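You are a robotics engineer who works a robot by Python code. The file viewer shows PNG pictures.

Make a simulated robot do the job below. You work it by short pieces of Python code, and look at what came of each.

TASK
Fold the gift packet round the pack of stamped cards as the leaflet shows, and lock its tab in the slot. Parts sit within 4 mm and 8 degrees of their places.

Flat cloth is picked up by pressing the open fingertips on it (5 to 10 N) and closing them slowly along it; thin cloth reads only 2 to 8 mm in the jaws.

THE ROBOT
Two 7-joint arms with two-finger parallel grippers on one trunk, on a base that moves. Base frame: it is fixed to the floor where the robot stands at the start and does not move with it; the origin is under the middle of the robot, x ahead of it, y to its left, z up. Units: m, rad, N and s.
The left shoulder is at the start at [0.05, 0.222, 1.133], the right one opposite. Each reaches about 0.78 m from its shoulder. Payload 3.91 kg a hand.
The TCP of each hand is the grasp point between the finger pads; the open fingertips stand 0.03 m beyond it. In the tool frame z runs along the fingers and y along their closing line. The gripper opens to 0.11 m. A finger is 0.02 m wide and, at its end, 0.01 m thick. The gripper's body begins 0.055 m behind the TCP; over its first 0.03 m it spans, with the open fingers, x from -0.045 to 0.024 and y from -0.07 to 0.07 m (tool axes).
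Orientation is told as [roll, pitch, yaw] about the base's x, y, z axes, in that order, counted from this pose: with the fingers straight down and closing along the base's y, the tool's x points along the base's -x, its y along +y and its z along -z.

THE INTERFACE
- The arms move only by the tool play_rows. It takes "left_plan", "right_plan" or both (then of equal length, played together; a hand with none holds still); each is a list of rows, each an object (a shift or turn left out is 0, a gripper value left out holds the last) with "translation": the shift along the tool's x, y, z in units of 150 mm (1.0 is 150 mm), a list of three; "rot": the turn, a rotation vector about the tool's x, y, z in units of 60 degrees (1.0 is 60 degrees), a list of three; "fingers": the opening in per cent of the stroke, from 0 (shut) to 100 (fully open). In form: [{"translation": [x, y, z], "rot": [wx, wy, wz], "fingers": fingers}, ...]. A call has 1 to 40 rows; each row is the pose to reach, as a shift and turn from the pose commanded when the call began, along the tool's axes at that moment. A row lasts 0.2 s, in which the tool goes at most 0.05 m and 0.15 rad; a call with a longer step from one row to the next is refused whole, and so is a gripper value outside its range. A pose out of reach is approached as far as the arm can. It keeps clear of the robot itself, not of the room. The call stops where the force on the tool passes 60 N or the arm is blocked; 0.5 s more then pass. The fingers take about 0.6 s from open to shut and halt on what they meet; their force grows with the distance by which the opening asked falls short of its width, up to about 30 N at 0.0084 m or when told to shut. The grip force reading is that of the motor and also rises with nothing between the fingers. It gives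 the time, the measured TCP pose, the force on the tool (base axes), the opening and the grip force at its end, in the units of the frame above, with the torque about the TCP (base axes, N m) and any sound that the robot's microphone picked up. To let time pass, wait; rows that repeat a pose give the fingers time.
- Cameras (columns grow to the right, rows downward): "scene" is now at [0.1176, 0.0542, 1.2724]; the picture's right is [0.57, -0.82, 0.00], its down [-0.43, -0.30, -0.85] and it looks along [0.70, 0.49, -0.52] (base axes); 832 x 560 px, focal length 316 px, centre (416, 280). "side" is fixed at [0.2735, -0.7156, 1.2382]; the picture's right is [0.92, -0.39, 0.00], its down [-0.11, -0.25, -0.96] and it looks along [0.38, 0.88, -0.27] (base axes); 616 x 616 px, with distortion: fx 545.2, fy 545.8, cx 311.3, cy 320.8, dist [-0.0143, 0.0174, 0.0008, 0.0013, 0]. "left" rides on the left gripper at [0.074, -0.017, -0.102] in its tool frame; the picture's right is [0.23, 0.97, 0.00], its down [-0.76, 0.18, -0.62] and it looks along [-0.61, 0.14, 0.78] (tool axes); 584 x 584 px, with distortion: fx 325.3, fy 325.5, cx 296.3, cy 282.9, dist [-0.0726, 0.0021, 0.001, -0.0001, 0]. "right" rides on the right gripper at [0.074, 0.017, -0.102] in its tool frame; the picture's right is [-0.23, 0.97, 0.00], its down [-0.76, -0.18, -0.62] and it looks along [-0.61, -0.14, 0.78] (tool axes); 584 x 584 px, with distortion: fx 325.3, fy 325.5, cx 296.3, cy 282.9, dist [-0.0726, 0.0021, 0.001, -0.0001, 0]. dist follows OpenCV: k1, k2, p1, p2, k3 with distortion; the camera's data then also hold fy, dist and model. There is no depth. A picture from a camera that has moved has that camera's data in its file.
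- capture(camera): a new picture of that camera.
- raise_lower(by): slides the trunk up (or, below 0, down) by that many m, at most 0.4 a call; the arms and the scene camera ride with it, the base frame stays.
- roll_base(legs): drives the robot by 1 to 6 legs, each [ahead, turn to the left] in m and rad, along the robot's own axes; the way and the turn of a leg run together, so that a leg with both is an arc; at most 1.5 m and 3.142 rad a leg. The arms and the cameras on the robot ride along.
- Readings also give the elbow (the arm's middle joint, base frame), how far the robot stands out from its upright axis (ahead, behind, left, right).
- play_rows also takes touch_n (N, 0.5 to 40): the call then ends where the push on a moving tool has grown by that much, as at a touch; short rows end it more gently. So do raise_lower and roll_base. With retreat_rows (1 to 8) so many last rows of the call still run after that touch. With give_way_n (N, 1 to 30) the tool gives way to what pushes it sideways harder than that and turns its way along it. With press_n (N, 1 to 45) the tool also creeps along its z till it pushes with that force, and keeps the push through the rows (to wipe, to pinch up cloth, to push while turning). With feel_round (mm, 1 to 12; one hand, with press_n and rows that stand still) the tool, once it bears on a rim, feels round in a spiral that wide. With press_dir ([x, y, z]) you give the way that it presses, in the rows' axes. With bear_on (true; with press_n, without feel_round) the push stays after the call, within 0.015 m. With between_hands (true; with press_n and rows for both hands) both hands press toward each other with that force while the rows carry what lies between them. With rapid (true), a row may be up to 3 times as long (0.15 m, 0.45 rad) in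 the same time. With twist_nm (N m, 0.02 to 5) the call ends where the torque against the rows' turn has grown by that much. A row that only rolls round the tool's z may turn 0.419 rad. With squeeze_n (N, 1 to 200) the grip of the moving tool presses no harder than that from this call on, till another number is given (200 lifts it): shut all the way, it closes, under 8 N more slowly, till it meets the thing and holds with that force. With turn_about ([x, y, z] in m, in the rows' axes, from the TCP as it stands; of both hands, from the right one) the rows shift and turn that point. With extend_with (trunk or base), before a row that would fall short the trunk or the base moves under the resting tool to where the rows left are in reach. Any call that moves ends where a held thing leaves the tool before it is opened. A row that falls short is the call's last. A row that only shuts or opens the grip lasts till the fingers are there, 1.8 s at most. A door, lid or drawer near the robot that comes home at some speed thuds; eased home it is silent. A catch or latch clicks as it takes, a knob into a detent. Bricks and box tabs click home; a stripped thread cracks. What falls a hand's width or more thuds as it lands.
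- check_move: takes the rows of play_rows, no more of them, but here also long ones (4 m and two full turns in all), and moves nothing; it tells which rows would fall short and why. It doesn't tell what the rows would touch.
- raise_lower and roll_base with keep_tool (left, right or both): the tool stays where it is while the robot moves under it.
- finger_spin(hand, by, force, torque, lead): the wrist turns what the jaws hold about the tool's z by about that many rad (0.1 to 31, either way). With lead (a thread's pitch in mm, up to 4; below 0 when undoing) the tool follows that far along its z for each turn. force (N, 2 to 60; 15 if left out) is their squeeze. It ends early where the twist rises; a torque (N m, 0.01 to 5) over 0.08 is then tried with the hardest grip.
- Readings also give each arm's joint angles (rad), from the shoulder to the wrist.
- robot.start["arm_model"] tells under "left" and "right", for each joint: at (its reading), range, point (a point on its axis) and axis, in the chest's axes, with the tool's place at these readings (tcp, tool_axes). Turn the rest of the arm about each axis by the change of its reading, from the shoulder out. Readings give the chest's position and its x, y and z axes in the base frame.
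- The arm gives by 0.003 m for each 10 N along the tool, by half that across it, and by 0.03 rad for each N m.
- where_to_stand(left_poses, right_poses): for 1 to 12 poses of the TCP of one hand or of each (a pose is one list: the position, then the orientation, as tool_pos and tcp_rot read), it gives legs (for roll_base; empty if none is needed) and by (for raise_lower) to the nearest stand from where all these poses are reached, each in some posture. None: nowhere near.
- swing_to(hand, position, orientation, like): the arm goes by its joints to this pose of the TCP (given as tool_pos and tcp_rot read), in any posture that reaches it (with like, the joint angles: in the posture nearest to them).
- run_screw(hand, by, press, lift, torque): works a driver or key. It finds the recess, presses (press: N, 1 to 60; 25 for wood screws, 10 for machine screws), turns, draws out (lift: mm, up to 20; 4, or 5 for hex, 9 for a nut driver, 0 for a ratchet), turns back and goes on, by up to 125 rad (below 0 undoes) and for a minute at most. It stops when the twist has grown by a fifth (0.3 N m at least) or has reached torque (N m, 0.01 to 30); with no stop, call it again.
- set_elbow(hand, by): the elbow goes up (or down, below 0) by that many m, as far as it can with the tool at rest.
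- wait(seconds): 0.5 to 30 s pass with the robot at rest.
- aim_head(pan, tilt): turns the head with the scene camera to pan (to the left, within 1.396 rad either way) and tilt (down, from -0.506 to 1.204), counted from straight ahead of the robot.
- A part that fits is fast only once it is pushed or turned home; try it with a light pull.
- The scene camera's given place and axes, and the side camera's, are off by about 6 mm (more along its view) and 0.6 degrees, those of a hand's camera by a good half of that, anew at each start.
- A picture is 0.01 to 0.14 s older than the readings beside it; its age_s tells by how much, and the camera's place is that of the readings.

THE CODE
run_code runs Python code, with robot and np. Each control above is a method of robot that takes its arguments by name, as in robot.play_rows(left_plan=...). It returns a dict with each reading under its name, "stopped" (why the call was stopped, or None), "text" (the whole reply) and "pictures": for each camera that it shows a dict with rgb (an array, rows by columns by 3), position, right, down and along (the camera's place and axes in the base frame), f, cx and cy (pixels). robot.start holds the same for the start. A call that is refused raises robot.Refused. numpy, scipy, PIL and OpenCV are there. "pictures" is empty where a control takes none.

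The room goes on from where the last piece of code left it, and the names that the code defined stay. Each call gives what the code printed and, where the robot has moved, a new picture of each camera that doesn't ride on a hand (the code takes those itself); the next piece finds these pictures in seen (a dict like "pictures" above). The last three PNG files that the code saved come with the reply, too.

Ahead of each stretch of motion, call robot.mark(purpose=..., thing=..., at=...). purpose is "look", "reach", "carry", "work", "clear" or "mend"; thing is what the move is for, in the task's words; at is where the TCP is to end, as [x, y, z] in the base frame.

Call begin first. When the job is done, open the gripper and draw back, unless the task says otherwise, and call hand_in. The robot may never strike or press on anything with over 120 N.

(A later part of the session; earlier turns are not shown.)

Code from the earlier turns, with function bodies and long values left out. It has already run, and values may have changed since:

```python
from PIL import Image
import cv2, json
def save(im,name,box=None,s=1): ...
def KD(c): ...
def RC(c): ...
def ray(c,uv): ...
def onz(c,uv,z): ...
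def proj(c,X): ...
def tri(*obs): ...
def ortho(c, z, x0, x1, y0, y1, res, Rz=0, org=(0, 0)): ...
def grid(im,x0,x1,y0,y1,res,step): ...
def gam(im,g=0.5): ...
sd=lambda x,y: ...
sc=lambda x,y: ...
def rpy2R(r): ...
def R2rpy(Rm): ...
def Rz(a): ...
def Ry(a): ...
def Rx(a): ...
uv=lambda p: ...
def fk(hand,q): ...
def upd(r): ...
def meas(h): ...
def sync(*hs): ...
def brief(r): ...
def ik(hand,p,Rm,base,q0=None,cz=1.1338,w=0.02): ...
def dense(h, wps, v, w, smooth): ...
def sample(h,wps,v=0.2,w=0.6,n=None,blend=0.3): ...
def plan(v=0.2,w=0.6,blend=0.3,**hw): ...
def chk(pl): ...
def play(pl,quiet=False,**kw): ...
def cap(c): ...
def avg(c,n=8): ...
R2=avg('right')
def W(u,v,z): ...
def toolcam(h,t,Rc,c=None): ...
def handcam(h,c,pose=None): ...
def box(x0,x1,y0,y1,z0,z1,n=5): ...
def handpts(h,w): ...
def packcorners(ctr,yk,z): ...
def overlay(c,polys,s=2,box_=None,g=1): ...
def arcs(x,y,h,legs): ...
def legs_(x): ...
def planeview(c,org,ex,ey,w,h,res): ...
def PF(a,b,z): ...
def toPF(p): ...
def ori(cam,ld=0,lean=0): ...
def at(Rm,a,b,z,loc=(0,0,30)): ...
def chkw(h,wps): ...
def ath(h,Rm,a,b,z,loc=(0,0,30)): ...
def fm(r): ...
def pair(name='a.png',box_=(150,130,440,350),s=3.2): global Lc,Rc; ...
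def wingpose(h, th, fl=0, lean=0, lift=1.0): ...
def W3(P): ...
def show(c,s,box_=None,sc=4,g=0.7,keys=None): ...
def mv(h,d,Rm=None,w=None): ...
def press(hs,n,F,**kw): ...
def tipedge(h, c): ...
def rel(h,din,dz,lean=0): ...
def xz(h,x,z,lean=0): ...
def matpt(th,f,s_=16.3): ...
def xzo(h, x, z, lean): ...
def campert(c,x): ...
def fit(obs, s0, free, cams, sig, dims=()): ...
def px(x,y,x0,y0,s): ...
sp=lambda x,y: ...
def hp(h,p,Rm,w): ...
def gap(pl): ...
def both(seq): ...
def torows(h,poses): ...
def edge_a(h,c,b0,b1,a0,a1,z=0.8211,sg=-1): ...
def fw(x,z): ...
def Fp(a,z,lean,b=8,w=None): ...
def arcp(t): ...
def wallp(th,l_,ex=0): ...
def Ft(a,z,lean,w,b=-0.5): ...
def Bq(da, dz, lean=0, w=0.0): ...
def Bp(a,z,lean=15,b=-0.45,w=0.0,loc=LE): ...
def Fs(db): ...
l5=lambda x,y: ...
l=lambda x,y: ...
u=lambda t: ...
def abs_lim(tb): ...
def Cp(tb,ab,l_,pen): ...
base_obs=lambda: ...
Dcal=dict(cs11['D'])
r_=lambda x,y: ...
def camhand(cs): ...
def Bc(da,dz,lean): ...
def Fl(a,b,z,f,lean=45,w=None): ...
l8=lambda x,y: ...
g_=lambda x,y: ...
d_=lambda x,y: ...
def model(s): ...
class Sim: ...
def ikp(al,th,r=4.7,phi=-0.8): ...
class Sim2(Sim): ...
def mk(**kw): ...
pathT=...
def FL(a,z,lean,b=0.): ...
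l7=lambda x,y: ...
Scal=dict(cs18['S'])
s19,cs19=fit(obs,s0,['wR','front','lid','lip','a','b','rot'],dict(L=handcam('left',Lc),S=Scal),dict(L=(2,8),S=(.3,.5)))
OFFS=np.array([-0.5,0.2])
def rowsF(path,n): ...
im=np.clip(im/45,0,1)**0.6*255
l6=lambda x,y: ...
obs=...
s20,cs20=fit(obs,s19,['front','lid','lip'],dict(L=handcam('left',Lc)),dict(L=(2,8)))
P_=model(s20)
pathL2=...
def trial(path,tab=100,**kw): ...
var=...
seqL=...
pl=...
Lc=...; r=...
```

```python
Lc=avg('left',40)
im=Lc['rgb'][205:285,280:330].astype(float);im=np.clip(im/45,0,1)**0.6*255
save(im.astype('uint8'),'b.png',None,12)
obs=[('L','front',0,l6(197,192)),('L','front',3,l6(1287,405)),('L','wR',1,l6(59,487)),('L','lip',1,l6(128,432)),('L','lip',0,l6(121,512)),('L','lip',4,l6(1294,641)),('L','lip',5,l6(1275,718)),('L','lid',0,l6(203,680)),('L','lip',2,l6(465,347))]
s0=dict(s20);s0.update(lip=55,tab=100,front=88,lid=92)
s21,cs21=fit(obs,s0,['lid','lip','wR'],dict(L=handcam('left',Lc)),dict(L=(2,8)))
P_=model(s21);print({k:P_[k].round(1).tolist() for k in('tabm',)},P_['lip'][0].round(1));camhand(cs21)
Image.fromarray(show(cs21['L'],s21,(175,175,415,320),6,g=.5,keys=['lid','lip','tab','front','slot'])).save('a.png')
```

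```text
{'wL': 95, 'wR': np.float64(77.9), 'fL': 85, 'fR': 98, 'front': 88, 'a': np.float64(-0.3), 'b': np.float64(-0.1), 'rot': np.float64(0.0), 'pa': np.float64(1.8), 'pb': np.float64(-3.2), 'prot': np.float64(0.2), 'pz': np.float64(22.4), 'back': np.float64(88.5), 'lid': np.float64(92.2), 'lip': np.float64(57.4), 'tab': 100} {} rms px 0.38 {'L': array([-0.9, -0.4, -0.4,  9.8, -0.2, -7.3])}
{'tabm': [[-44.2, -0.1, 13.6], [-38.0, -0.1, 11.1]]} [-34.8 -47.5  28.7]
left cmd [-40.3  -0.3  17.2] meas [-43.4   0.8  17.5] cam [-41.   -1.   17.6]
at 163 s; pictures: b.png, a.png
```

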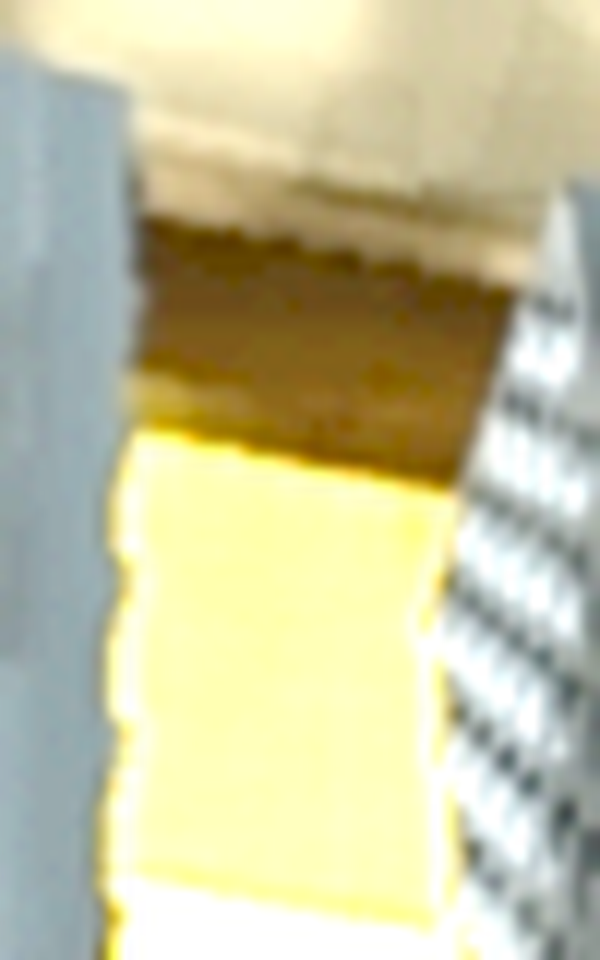

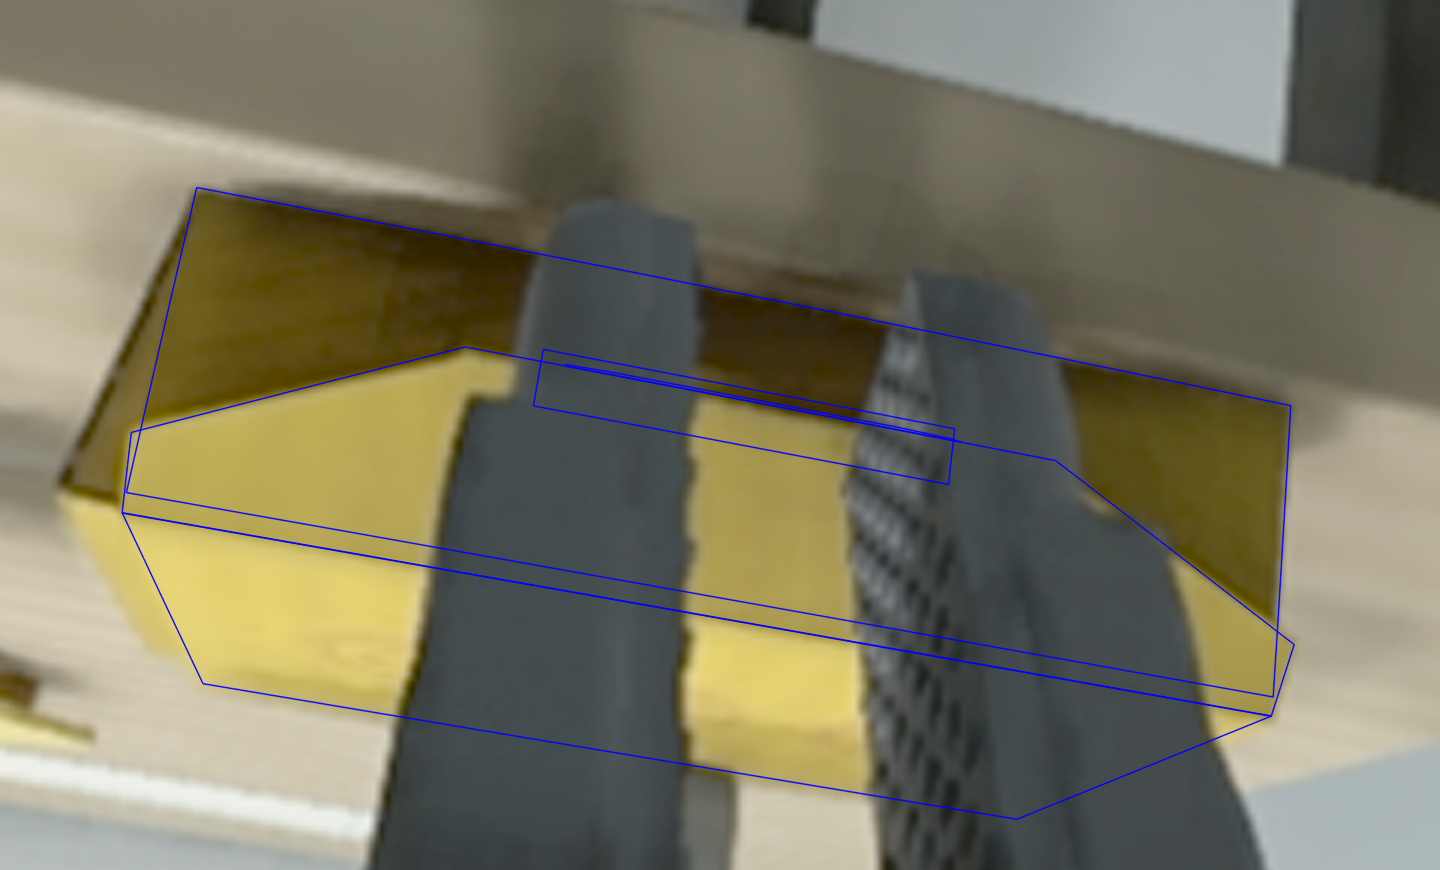

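```python
seqL=[(-38.3,15.8,38.5),(-36.8,14.7,38),(-35.3,13.9,37.3),(-33.9,13.5,36.6),(-32.8,13.4,36),(-32.2,13.4,36)]
pl={'left':[FL(a_+OFFS[0],z_+OFFS[1],ln,-0.2) for a_,z_,ln in seqL]}
r=chk(pl);print(gap(pl))
if 'every row is in reach' in r['text']:
    robot.mark(purpose='work',thing='tab of the gift packet into its slot',at=[float(x) for x in pl['left'][-1][0]])
    r=play(pl,quiet=True);fm(r);print([k for k in r if 'sound' in k or 'heard' in k])
    Lc=avg('left',14);Sc=avg('scene',10);Dd=avg('side',8)
    save(gam(Lc['rgb'],.6),'a.png',(175,175,415,330),6)
    save(gam(Sc['rgb'],.7),'b.png',(375,235,470,330),10)
    save(gam(Dd['rgb'],.7),'c.png',(35,305,125,360),12)
```

```text
n 6 every row is in reach
[51. 49. 47. 44. 42. 42.]
left tip [-48.2  -0.7  11.4] F [-13.69   0.61   9.6 ] M [ 0.014 -0.017  0.03 ] w 0.0143 g 0.3 q7 -0.785
right tip [34.9  4.2 30. ] F [ 3.54 -0.12 11.2 ] M [ 0.016 -0.039  0.   ] w 0.0 g 0.1 q7 1.468
t 164.5 []
[]
at 165 s; pictures: scene, side, a.png, b.png, c.png
```

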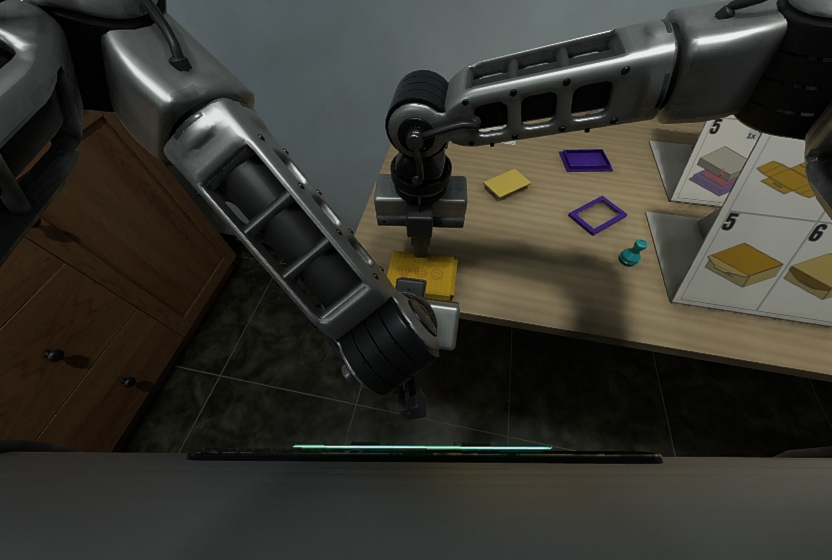

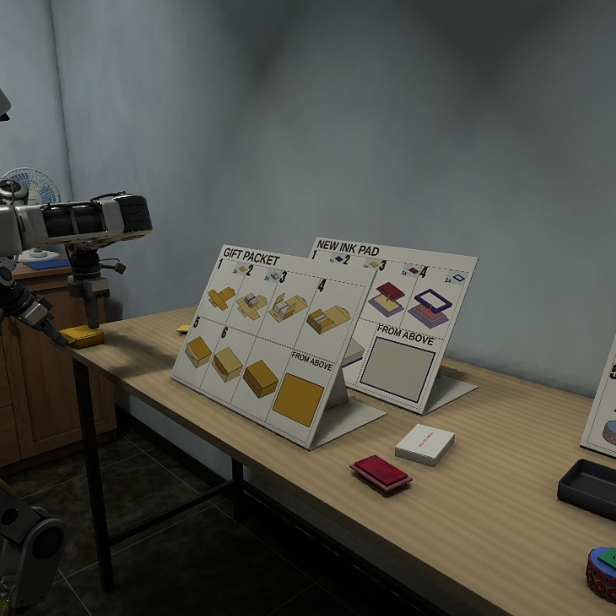

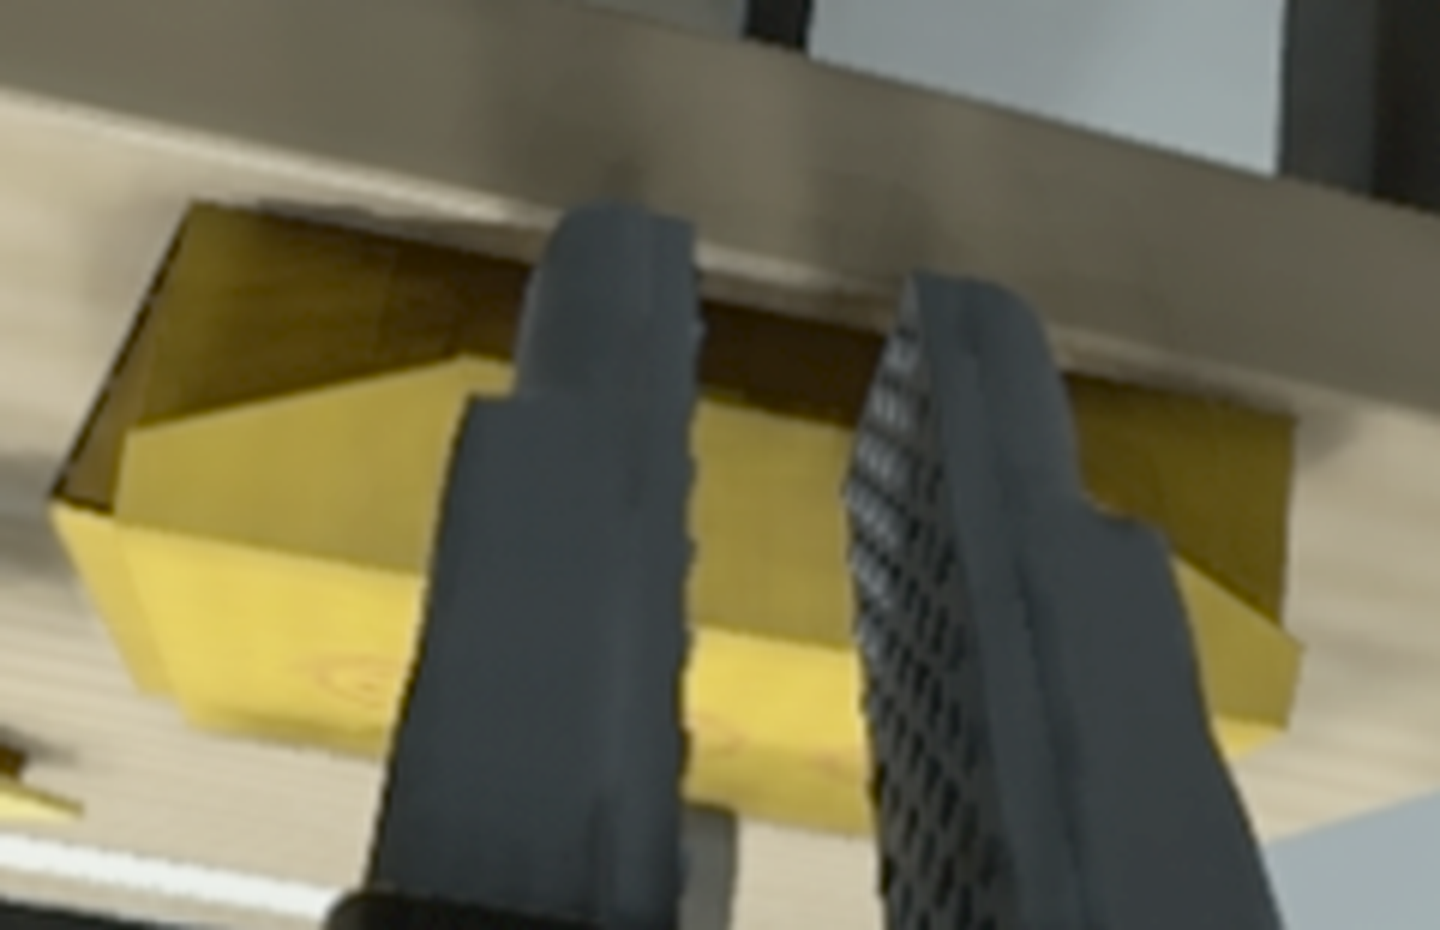

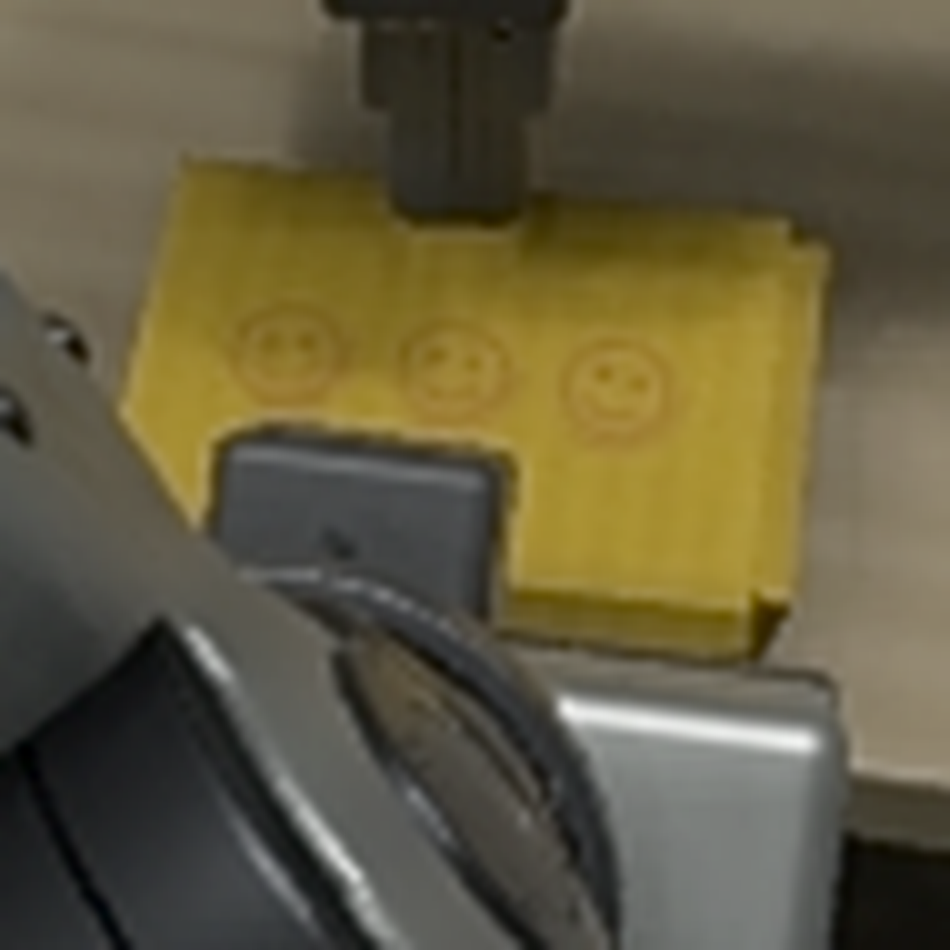

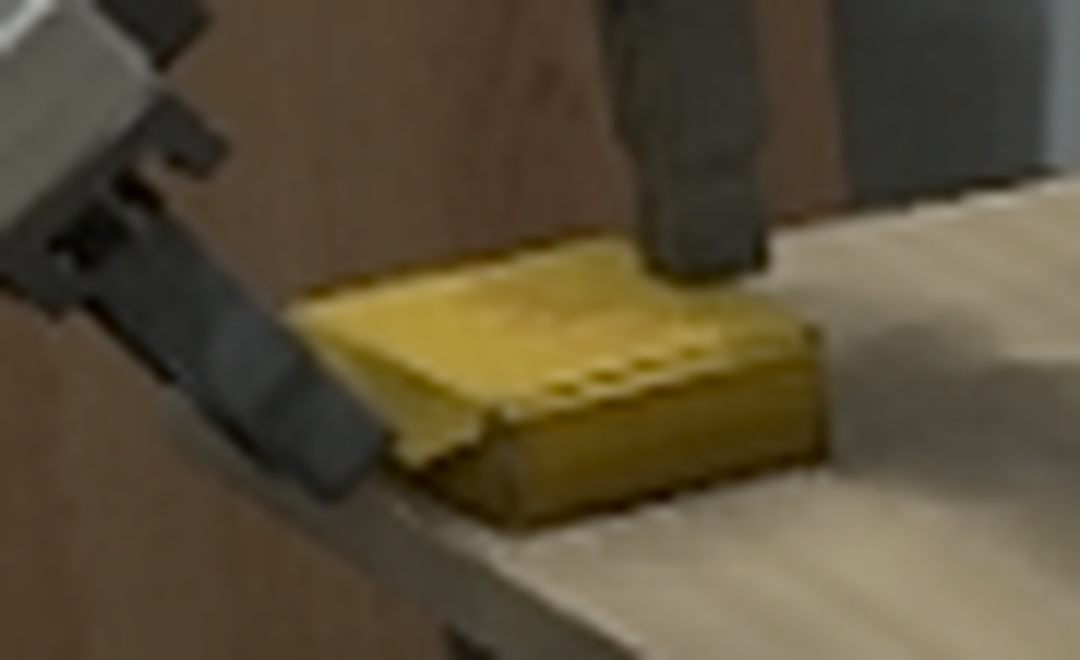

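```python
import inspect
Lc=avg('left',10);Rc=avg('right',10);Sc=avg('scene',12);Dd=avg('side',12)
save(gam(Lc['rgb'],0.6),'a.png',(175,175,415,330),6)
save(gam(Sc['rgb'],0.7),'b.png',(375,235,470,330),10)
save(gam(Dd['rgb'],0.7),'c.png',(35,305,125,360),12)
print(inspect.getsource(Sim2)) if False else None
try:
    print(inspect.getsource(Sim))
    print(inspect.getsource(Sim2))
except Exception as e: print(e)
print(pathT);print(pathL2);print(seqL)
```

```text
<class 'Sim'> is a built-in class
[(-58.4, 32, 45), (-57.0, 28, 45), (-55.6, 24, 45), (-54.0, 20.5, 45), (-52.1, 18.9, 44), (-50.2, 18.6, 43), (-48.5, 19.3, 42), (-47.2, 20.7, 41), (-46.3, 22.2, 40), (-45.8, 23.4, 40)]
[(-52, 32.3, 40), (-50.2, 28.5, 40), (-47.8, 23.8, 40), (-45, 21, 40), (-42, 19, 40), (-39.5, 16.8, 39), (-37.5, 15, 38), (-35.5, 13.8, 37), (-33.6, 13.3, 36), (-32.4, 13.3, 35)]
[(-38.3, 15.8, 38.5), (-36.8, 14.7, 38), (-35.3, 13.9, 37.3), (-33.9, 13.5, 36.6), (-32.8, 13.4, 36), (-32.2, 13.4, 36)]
at 165 s; pictures: a.png, b.png, c.png
```

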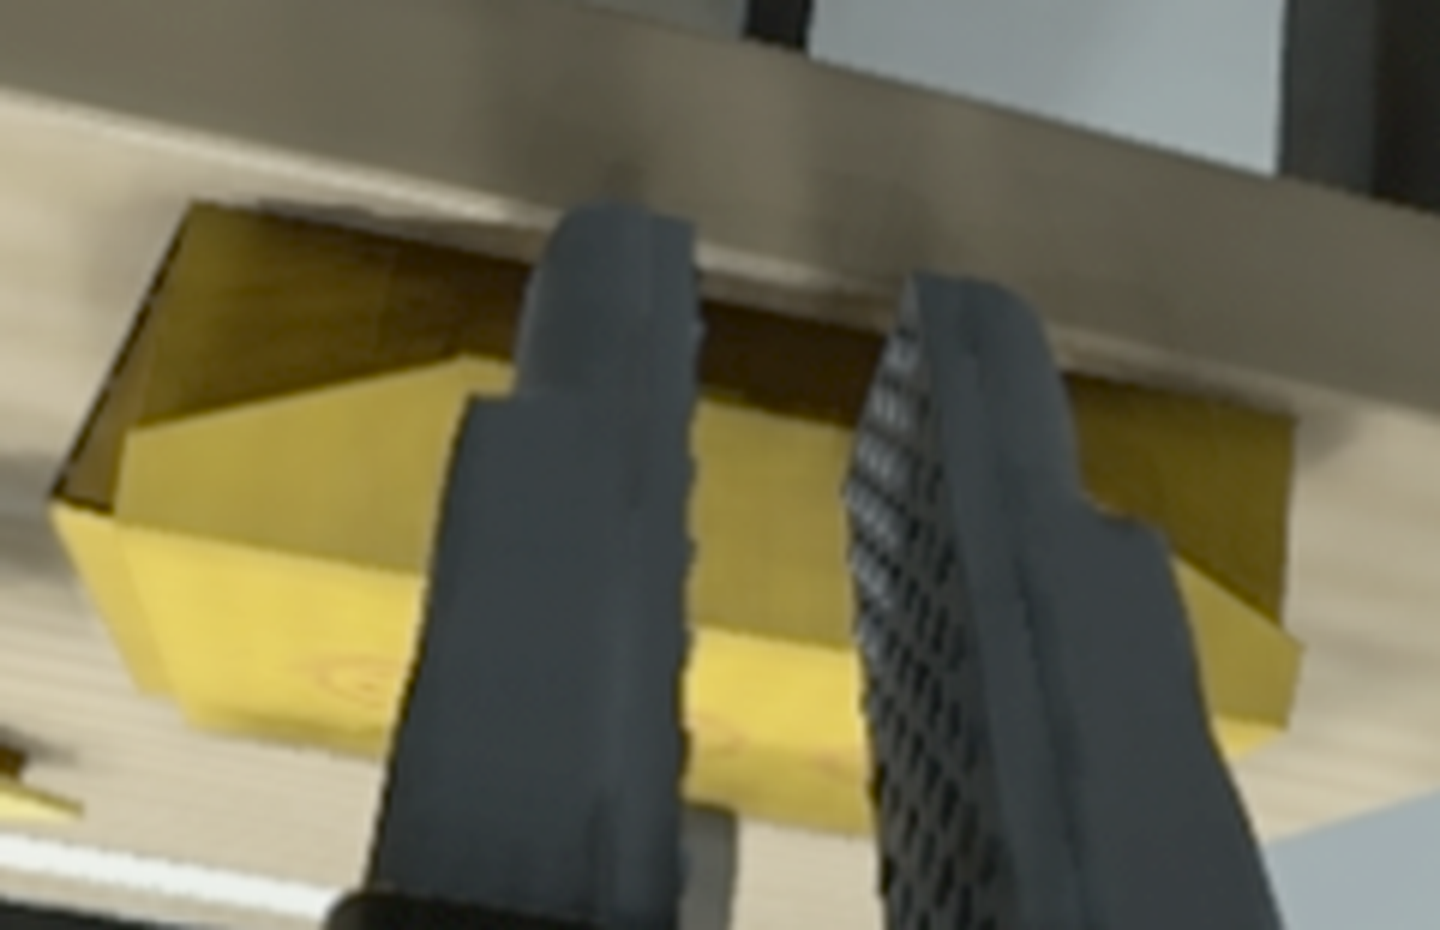

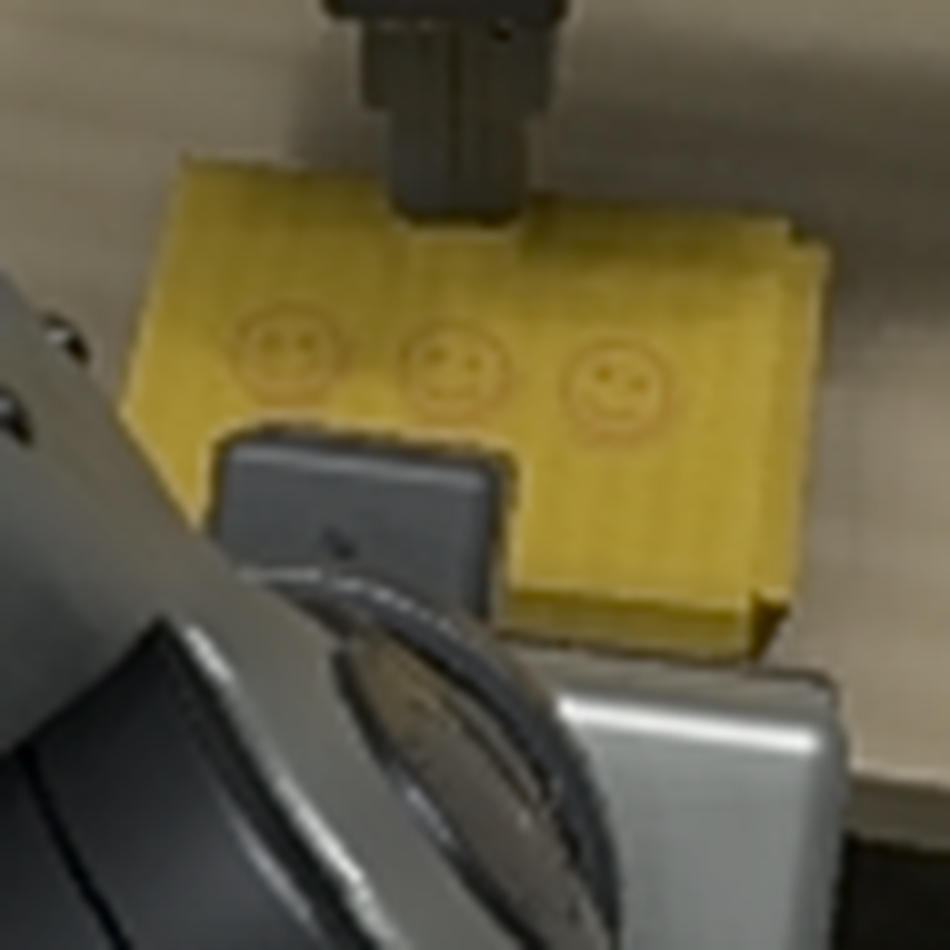

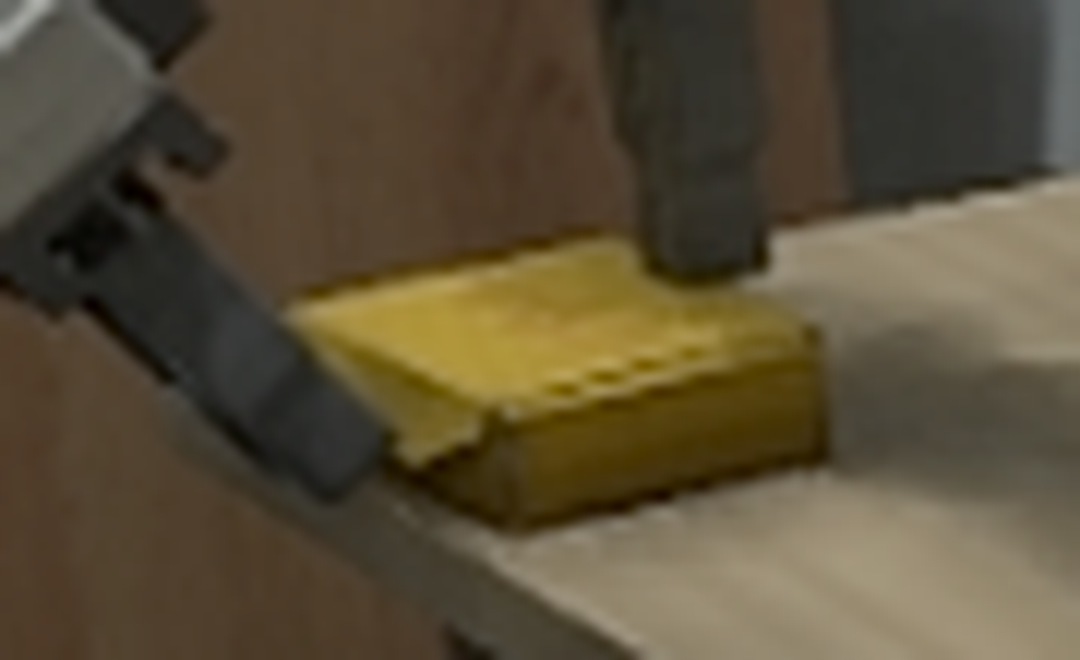

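```python
l6=lambda x,y:px(x,y,175,175,6)
sp=lambda x,y:px(x,y,375,235,10)
dd_=lambda x,y:px(x,y,35,305,12)
def cal(c,ref):
    d=dict(c);d.update({k:ref[k] for k in('position','right','down','along')});return d
obs=[('L','front',0,l6(192,204)),('L','front',3,l6(1297,421)),('L','wR',1,l6(50,495)),('L','lip',1,l6(124,432)),('L','lip',0,l6(112,520)),('L','lip',2,l6(462,355)),('L','lip',4,l6(1302,649)),('L','lip',5,l6(1286,730)),('L','lid',0,l6(186,722)),
('S','lid',0,sp(785,218)),('S','lid',3,sp(185,158)),('S','lid',1,sp(752,602)),('S','wR',2,sp(829,248)),('S','wR',1,sp(792,600)),
('D','base',0,dd_(512,530)),('D','base',1,dd_(830,462)),('D','lip',5,dd_(286,312)),('D','lip',2,dd_(415,470))]
cams={'L':handcam('left',Lc,meas('left')),'S':cal(Sc,Scal),'D':cal(Dd,Dcal)}
s22,cs22=fit(obs[:-1],s21,['a','b','rot','wR','back','lid','lip'],cams,{'L':(1.5,8),'S':(0.5,0.7),'D':(0.3,0.3)})
camhand(cs22)
P=model(s22)
for k in('lid','lip','tab','slot','front'): print(k,P[k].round(1).tolist())
Image.fromarray(show(cs22['L'],s22,(175,175,415,330),6,0.5,keys=['front','slot','lip','tab','lid','wR'])).save('a.png')
im=Lc['rgb'][200:265,215:385].astype(float);im=np.clip(im/90,0,1)**0.7*255
save(im.astype('uint8'),'b.png',None,9)
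Image.fromarray(show(cs22['D'],s22,(35,305,125,360),12,0.7)).save('c.png')
```

```text
{'wL': 95, 'wR': np.float64(77.7), 'fL': 85, 'fR': 98, 'front': 88, 'a': np.float64(0.5), 'b': np.float64(-0.1), 'rot': np.float64(0.1), 'pa': np.float64(1.8), 'pb': np.float64(-3.2), 'prot': np.float64(0.2), 'pz': np.float64(22.4), 'back': np.float64(90.4), 'lid': np.float64(90.1), 'lip': np.float64(77.6), 'tab': 100} {} rms px 0.44 {'L': array([ 1.9,  0.6, -0.6, -1. ,  1. ,  0.1]), 'S': array([-0.5, -0.1, -0.2, -0.1,  0.5,  0.1]), 'D': array([ 0.1,  0. , -0. , -0. , -0. , -0.2])}
left cmd [-32.7  -0.2  13.6] meas [-40.3  -0.8  17.1] cam [-38.3  -1.   16.3]
lid [[34.1, -47.5, 29.6], [-34.9, -47.6, 29.0], [-35.0, 47.3, 29.0], [34.0, 47.4, 29.6]]
lip [[-34.9, -47.6, 29.0], [-36.3, -47.6, 22.6], [-38.6, -23.7, 11.5], [-38.7, 23.3, 11.5], [-36.4, 47.3, 22.6], [-35.0, 47.3, 29.0]]
tab [[-38.6, -15.9, 11.5], [-35.1, -15.9, 11.4], [-31.9, -12.2, 11.3], [-32.0, 11.8, 11.3], [-35.2, 15.5, 11.4], [-38.7, 15.5, 11.5]]
slot [[-33.4, -17.7, 8.9], [-33.6, -17.7, 13.9], [-33.6, 17.3, 13.9], [-33.5, 17.3, 8.9]]
front [[-33.1, -47.6, 0.6], [-34.0, -47.6, 27.1], [-34.1, 47.3, 27.1], [-33.2, 47.3, 0.6]]
at 165 s; pictures: a.png, b.png, c.png
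```

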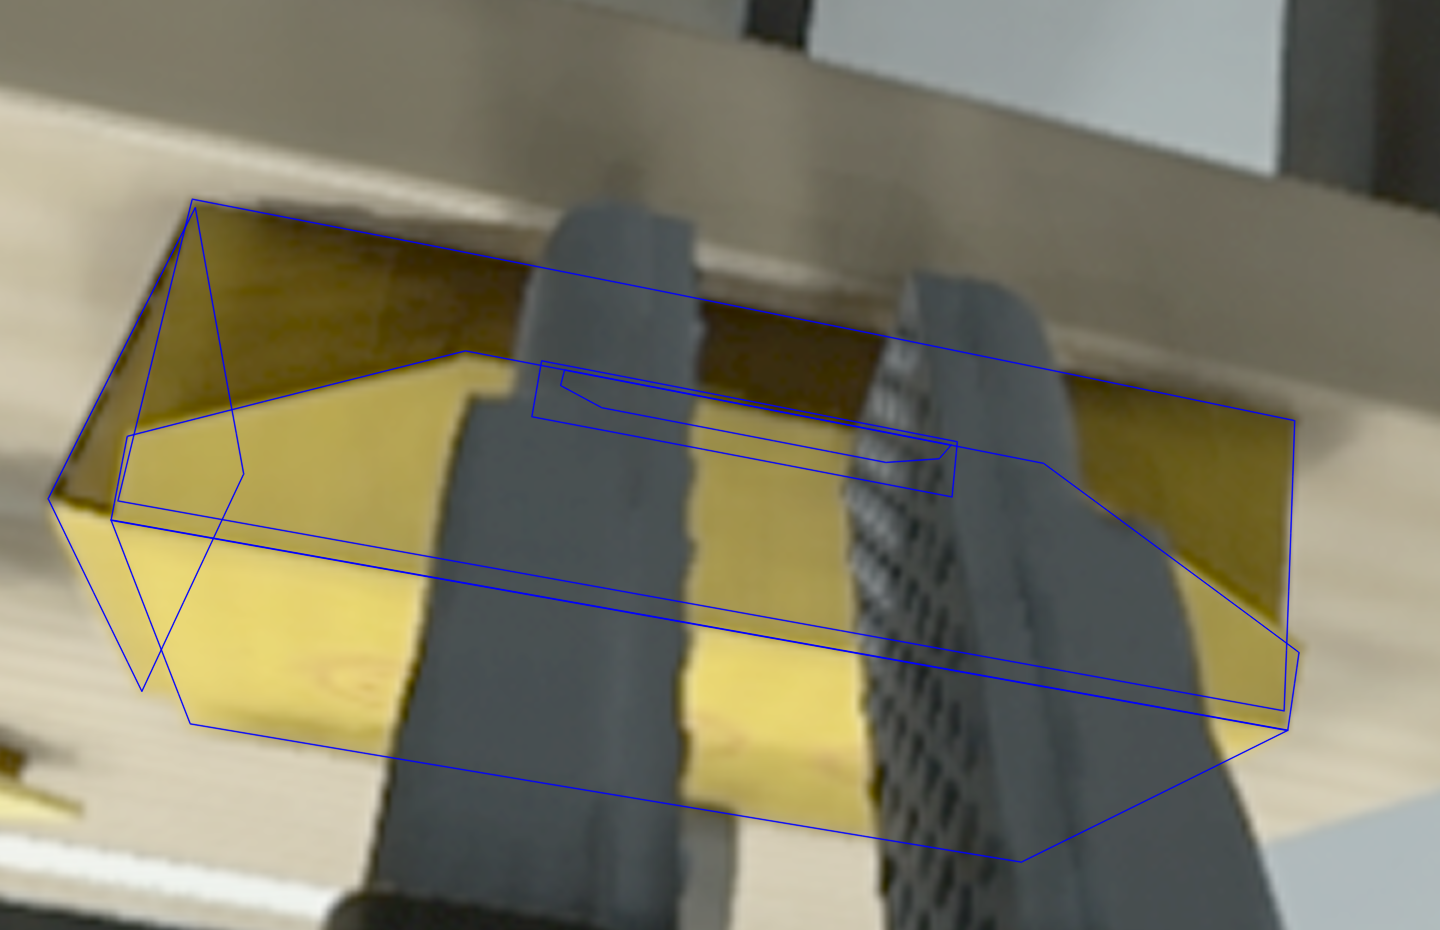

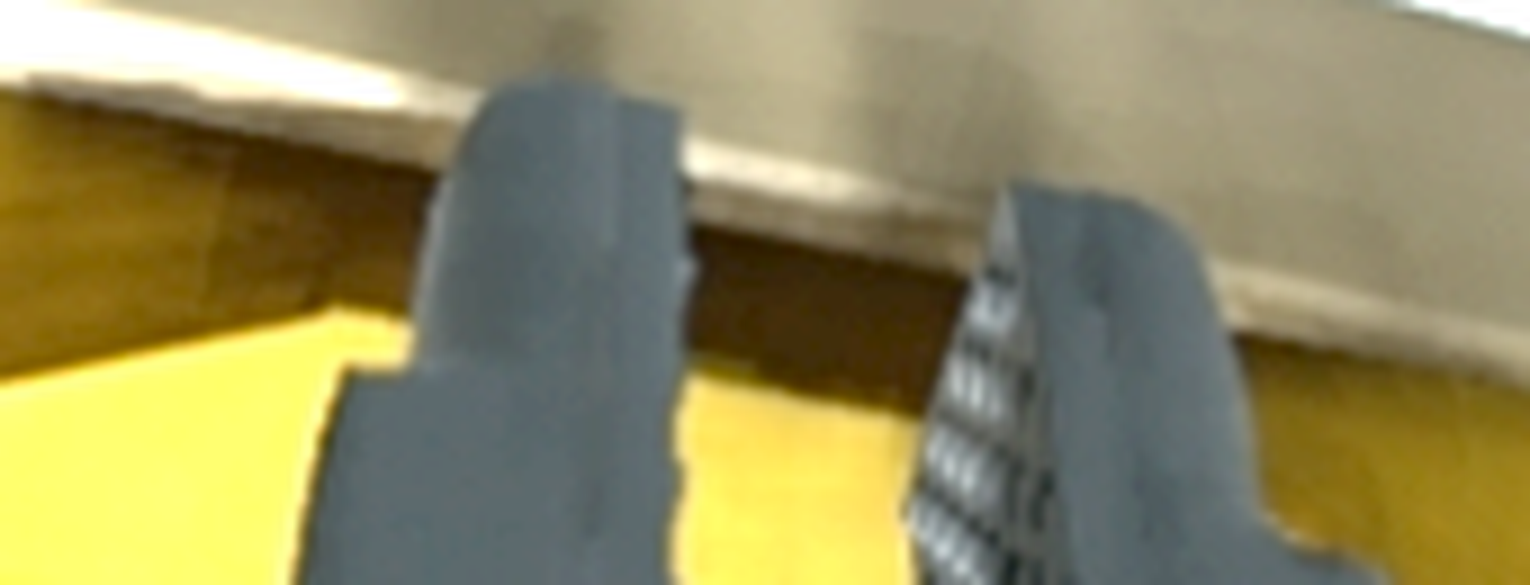

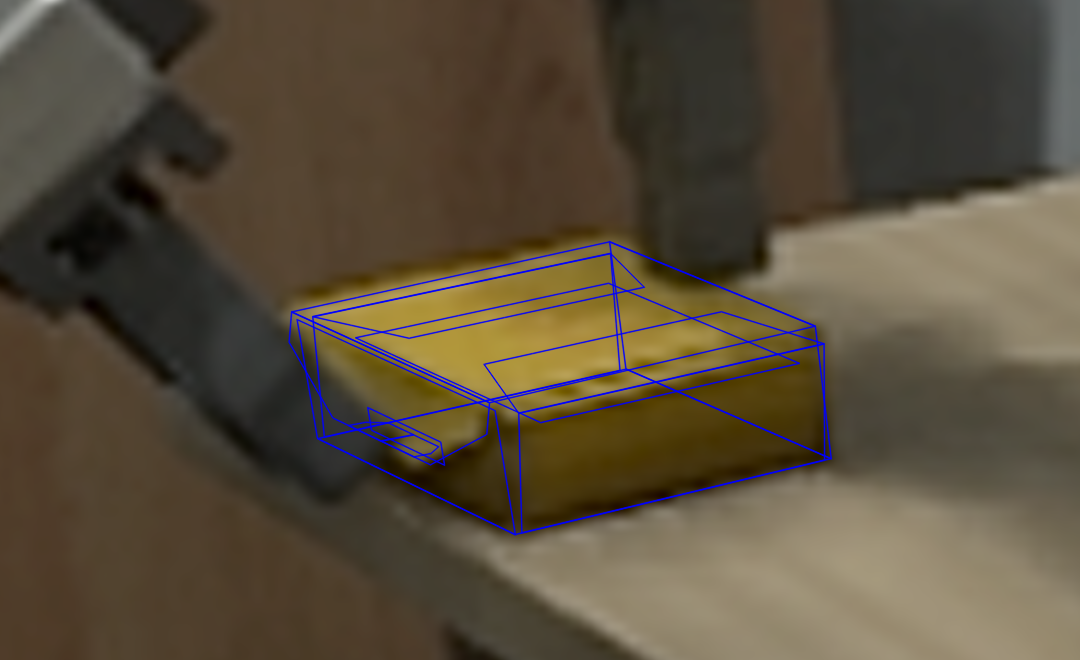

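```python
pics={k:v for k,v in globals().items() if isinstance(v,dict) and 'rgb' in v}
print({k:(v['rgb'].shape[:2],np.round(v['position'],2).tolist()) for k,v in pics.items()})
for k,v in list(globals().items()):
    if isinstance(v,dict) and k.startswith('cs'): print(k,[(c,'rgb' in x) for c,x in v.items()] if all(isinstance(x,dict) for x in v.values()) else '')
th_=[]
for k,v in pics.items():
    im=cv2.resize(v['rgb'],(240,240),interpolation=cv2.INTER_AREA).copy();cv2.putText(im,k,(5,20),0,0.7,(255,0,0),2);th_.append(im)
while len(th_)%7: th_.append(np.zeros((240,240,3),'uint8'))
save(np.vstack([np.hstack(th_[i:i+7]) for i in range(0,len(th_),7)]),'a.png')
```

```text
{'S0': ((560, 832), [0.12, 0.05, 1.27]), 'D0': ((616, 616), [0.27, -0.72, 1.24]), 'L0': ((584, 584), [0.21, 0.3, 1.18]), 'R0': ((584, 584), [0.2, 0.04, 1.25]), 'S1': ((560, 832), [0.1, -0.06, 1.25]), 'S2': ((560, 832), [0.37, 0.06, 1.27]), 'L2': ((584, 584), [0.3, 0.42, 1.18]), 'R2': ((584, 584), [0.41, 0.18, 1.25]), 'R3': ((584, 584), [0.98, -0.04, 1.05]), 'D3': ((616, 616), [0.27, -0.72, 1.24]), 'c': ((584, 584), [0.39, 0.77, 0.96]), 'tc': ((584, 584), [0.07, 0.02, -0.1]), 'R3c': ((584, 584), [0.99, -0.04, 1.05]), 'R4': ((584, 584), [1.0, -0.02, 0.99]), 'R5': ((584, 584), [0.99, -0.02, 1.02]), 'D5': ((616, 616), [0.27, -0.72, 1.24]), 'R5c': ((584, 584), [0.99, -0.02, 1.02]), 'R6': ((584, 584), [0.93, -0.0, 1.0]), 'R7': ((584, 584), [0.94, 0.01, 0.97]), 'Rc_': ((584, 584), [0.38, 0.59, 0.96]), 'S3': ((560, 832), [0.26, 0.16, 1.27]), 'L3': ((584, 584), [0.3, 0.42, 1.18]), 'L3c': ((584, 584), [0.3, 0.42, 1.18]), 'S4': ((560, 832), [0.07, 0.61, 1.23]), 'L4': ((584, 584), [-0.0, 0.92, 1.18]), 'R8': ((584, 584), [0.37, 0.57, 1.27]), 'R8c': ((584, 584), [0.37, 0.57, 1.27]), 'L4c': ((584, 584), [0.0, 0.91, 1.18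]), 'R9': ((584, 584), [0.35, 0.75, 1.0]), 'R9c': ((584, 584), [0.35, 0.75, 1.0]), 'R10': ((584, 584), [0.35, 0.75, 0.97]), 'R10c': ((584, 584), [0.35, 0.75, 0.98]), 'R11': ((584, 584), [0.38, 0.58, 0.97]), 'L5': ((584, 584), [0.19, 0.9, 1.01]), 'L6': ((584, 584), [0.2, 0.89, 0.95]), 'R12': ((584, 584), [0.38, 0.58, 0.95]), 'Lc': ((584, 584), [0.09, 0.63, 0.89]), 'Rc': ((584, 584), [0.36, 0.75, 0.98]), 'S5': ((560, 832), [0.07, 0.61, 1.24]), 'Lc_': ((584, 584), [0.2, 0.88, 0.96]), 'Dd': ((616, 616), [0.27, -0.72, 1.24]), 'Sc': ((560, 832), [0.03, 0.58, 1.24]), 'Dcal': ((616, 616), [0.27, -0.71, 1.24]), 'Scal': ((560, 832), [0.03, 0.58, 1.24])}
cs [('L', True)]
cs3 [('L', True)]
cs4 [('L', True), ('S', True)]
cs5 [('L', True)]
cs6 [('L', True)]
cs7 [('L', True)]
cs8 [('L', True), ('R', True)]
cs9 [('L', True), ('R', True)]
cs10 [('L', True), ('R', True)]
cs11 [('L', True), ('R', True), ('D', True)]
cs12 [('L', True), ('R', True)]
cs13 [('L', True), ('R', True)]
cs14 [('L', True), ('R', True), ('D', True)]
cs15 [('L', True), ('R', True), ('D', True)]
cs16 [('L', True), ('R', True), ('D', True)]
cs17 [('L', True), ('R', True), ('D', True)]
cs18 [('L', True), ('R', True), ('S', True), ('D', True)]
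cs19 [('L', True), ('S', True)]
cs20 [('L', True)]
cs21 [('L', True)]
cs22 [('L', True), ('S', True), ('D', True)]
at 165 s; pictures: a.png
```

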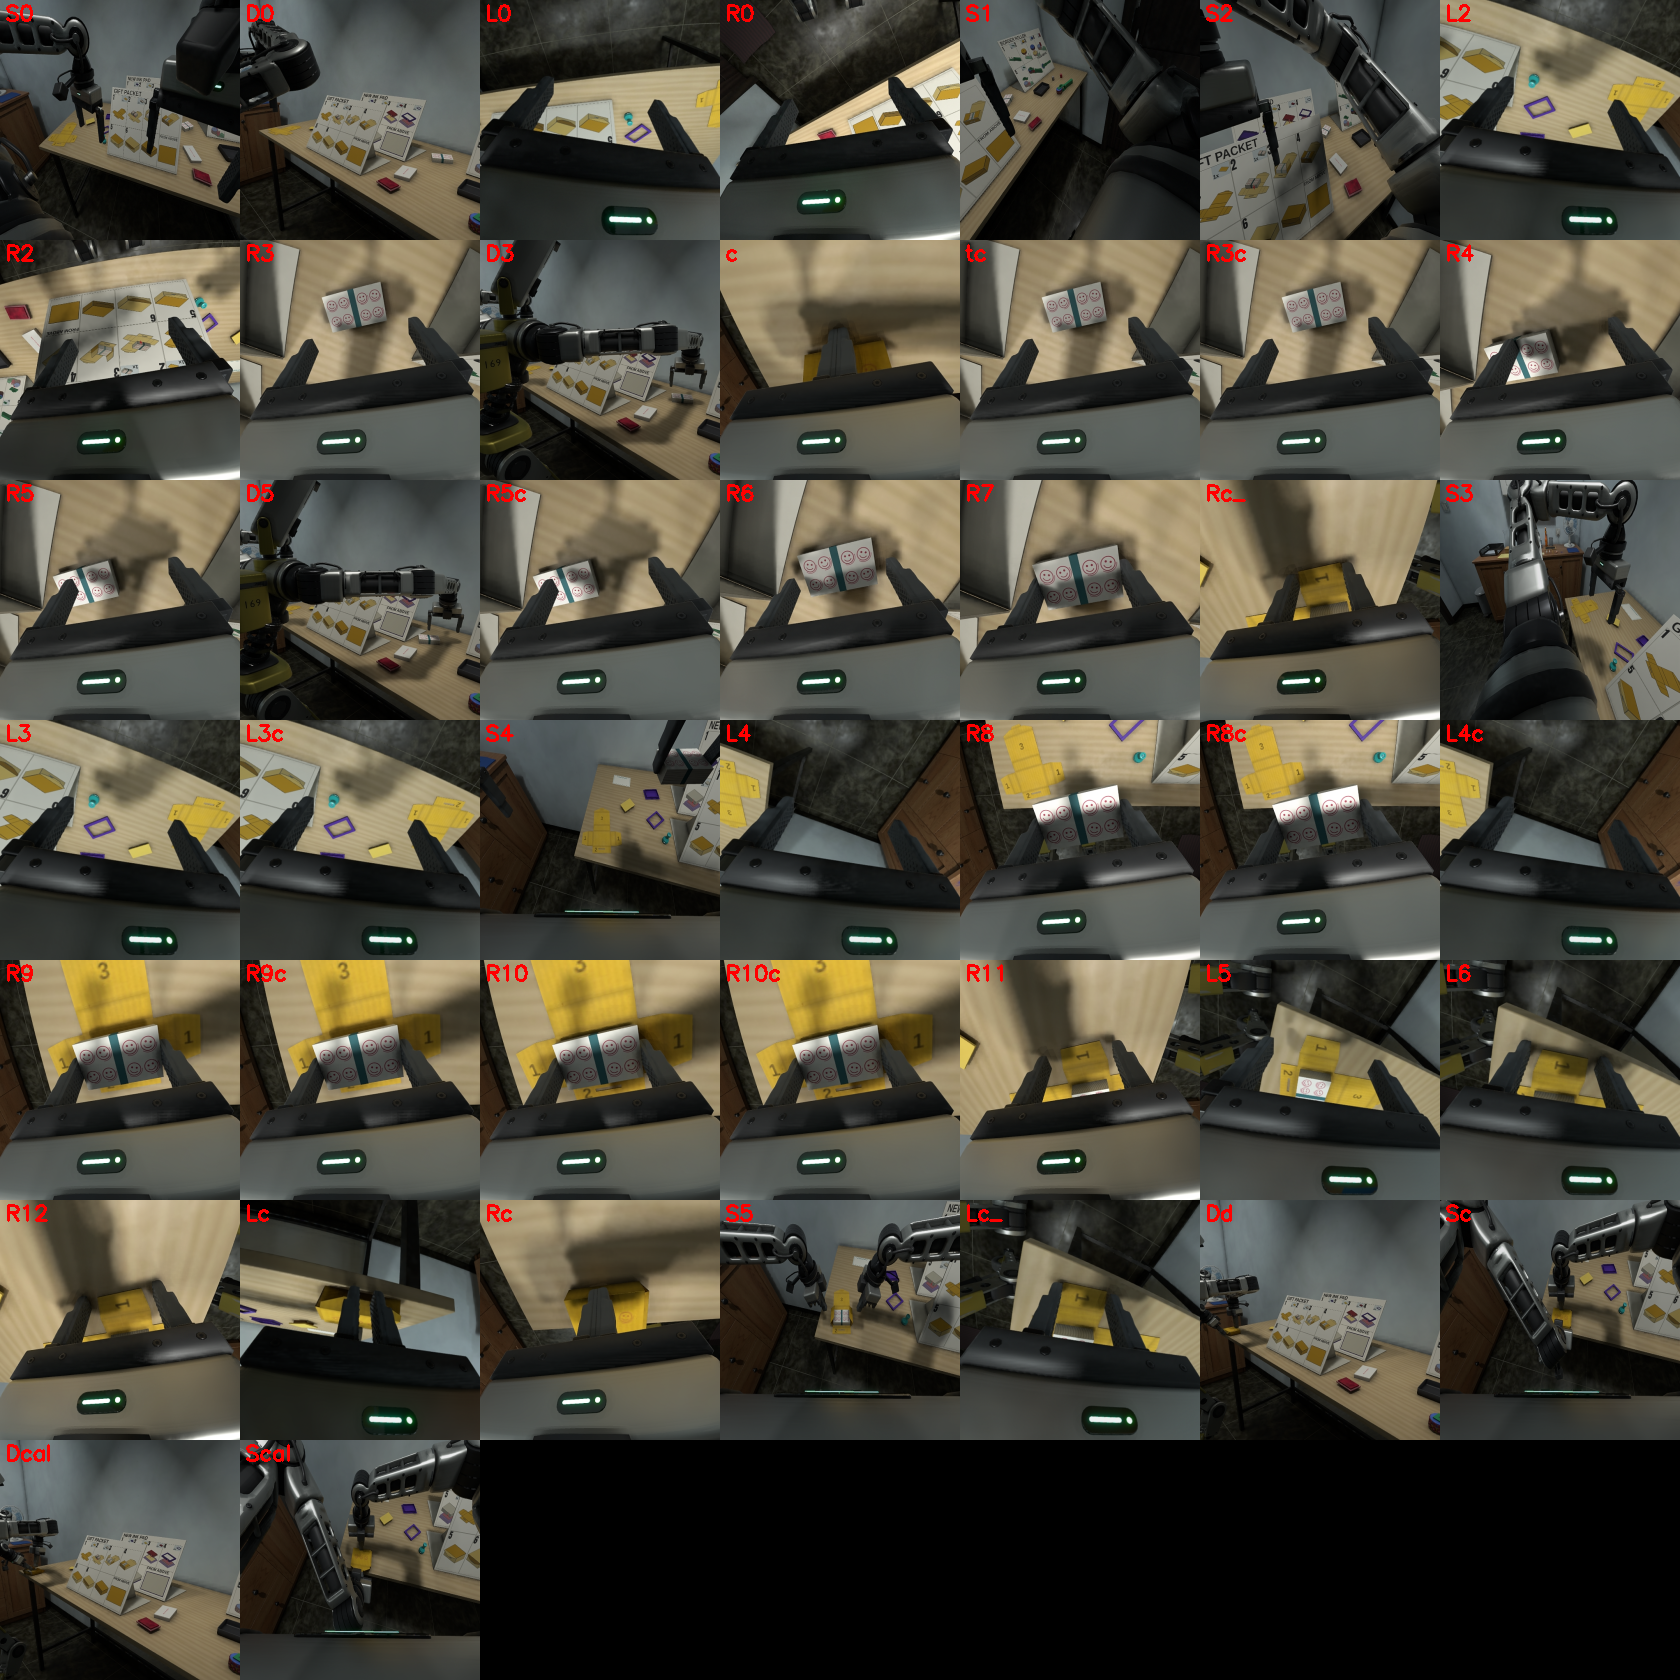

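```python
ims=[]
for k in('cs18','cs19','cs20','cs21'):
    im=Image.fromarray(gam(globals()[k]['L']['rgb'],0.6)).crop((175,150,415,330)).resize((840,630),Image.LANCZOS);ims.append(np.array(im))
save(np.vstack([np.hstack(ims[:2]),np.hstack(ims[2:])]),'a.png')
save(gam(R2['rgb'],0.8)[::-1,::-1].copy(),'b.png',(90,200,490,500),4)
ims=[]
for k in('cs13','cs14','cs15','cs16','cs17','cs18'):
    im=Image.fromarray(gam(globals()[k]['L']['rgb'],0.6)).crop((120,100,470,380)).resize((560,448),Image.LANCZOS);ims.append(np.array(im))
save(np.vstack([np.hstack(ims[:3]),np.hstack(ims[3:])]),'c.png')
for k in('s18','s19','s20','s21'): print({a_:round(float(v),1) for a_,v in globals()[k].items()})
```

```text
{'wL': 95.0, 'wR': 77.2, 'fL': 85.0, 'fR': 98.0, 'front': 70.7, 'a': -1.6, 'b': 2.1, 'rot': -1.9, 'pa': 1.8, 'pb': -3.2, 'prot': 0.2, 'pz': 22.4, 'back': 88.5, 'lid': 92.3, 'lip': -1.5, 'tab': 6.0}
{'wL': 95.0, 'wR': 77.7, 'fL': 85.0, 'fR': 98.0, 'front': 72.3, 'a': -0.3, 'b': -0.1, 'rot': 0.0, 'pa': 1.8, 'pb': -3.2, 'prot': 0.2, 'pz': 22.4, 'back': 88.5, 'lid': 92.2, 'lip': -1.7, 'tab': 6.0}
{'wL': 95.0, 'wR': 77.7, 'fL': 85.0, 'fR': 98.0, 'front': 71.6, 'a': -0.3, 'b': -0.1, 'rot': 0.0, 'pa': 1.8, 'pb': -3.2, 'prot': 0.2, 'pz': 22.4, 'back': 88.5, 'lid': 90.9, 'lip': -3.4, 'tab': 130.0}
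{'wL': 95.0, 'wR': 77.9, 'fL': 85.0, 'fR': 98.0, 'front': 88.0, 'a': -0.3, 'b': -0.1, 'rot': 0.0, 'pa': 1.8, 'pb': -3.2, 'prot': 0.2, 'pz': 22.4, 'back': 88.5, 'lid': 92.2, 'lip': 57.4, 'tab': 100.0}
at 165 s; pictures: a.png, b.png, c.png
```

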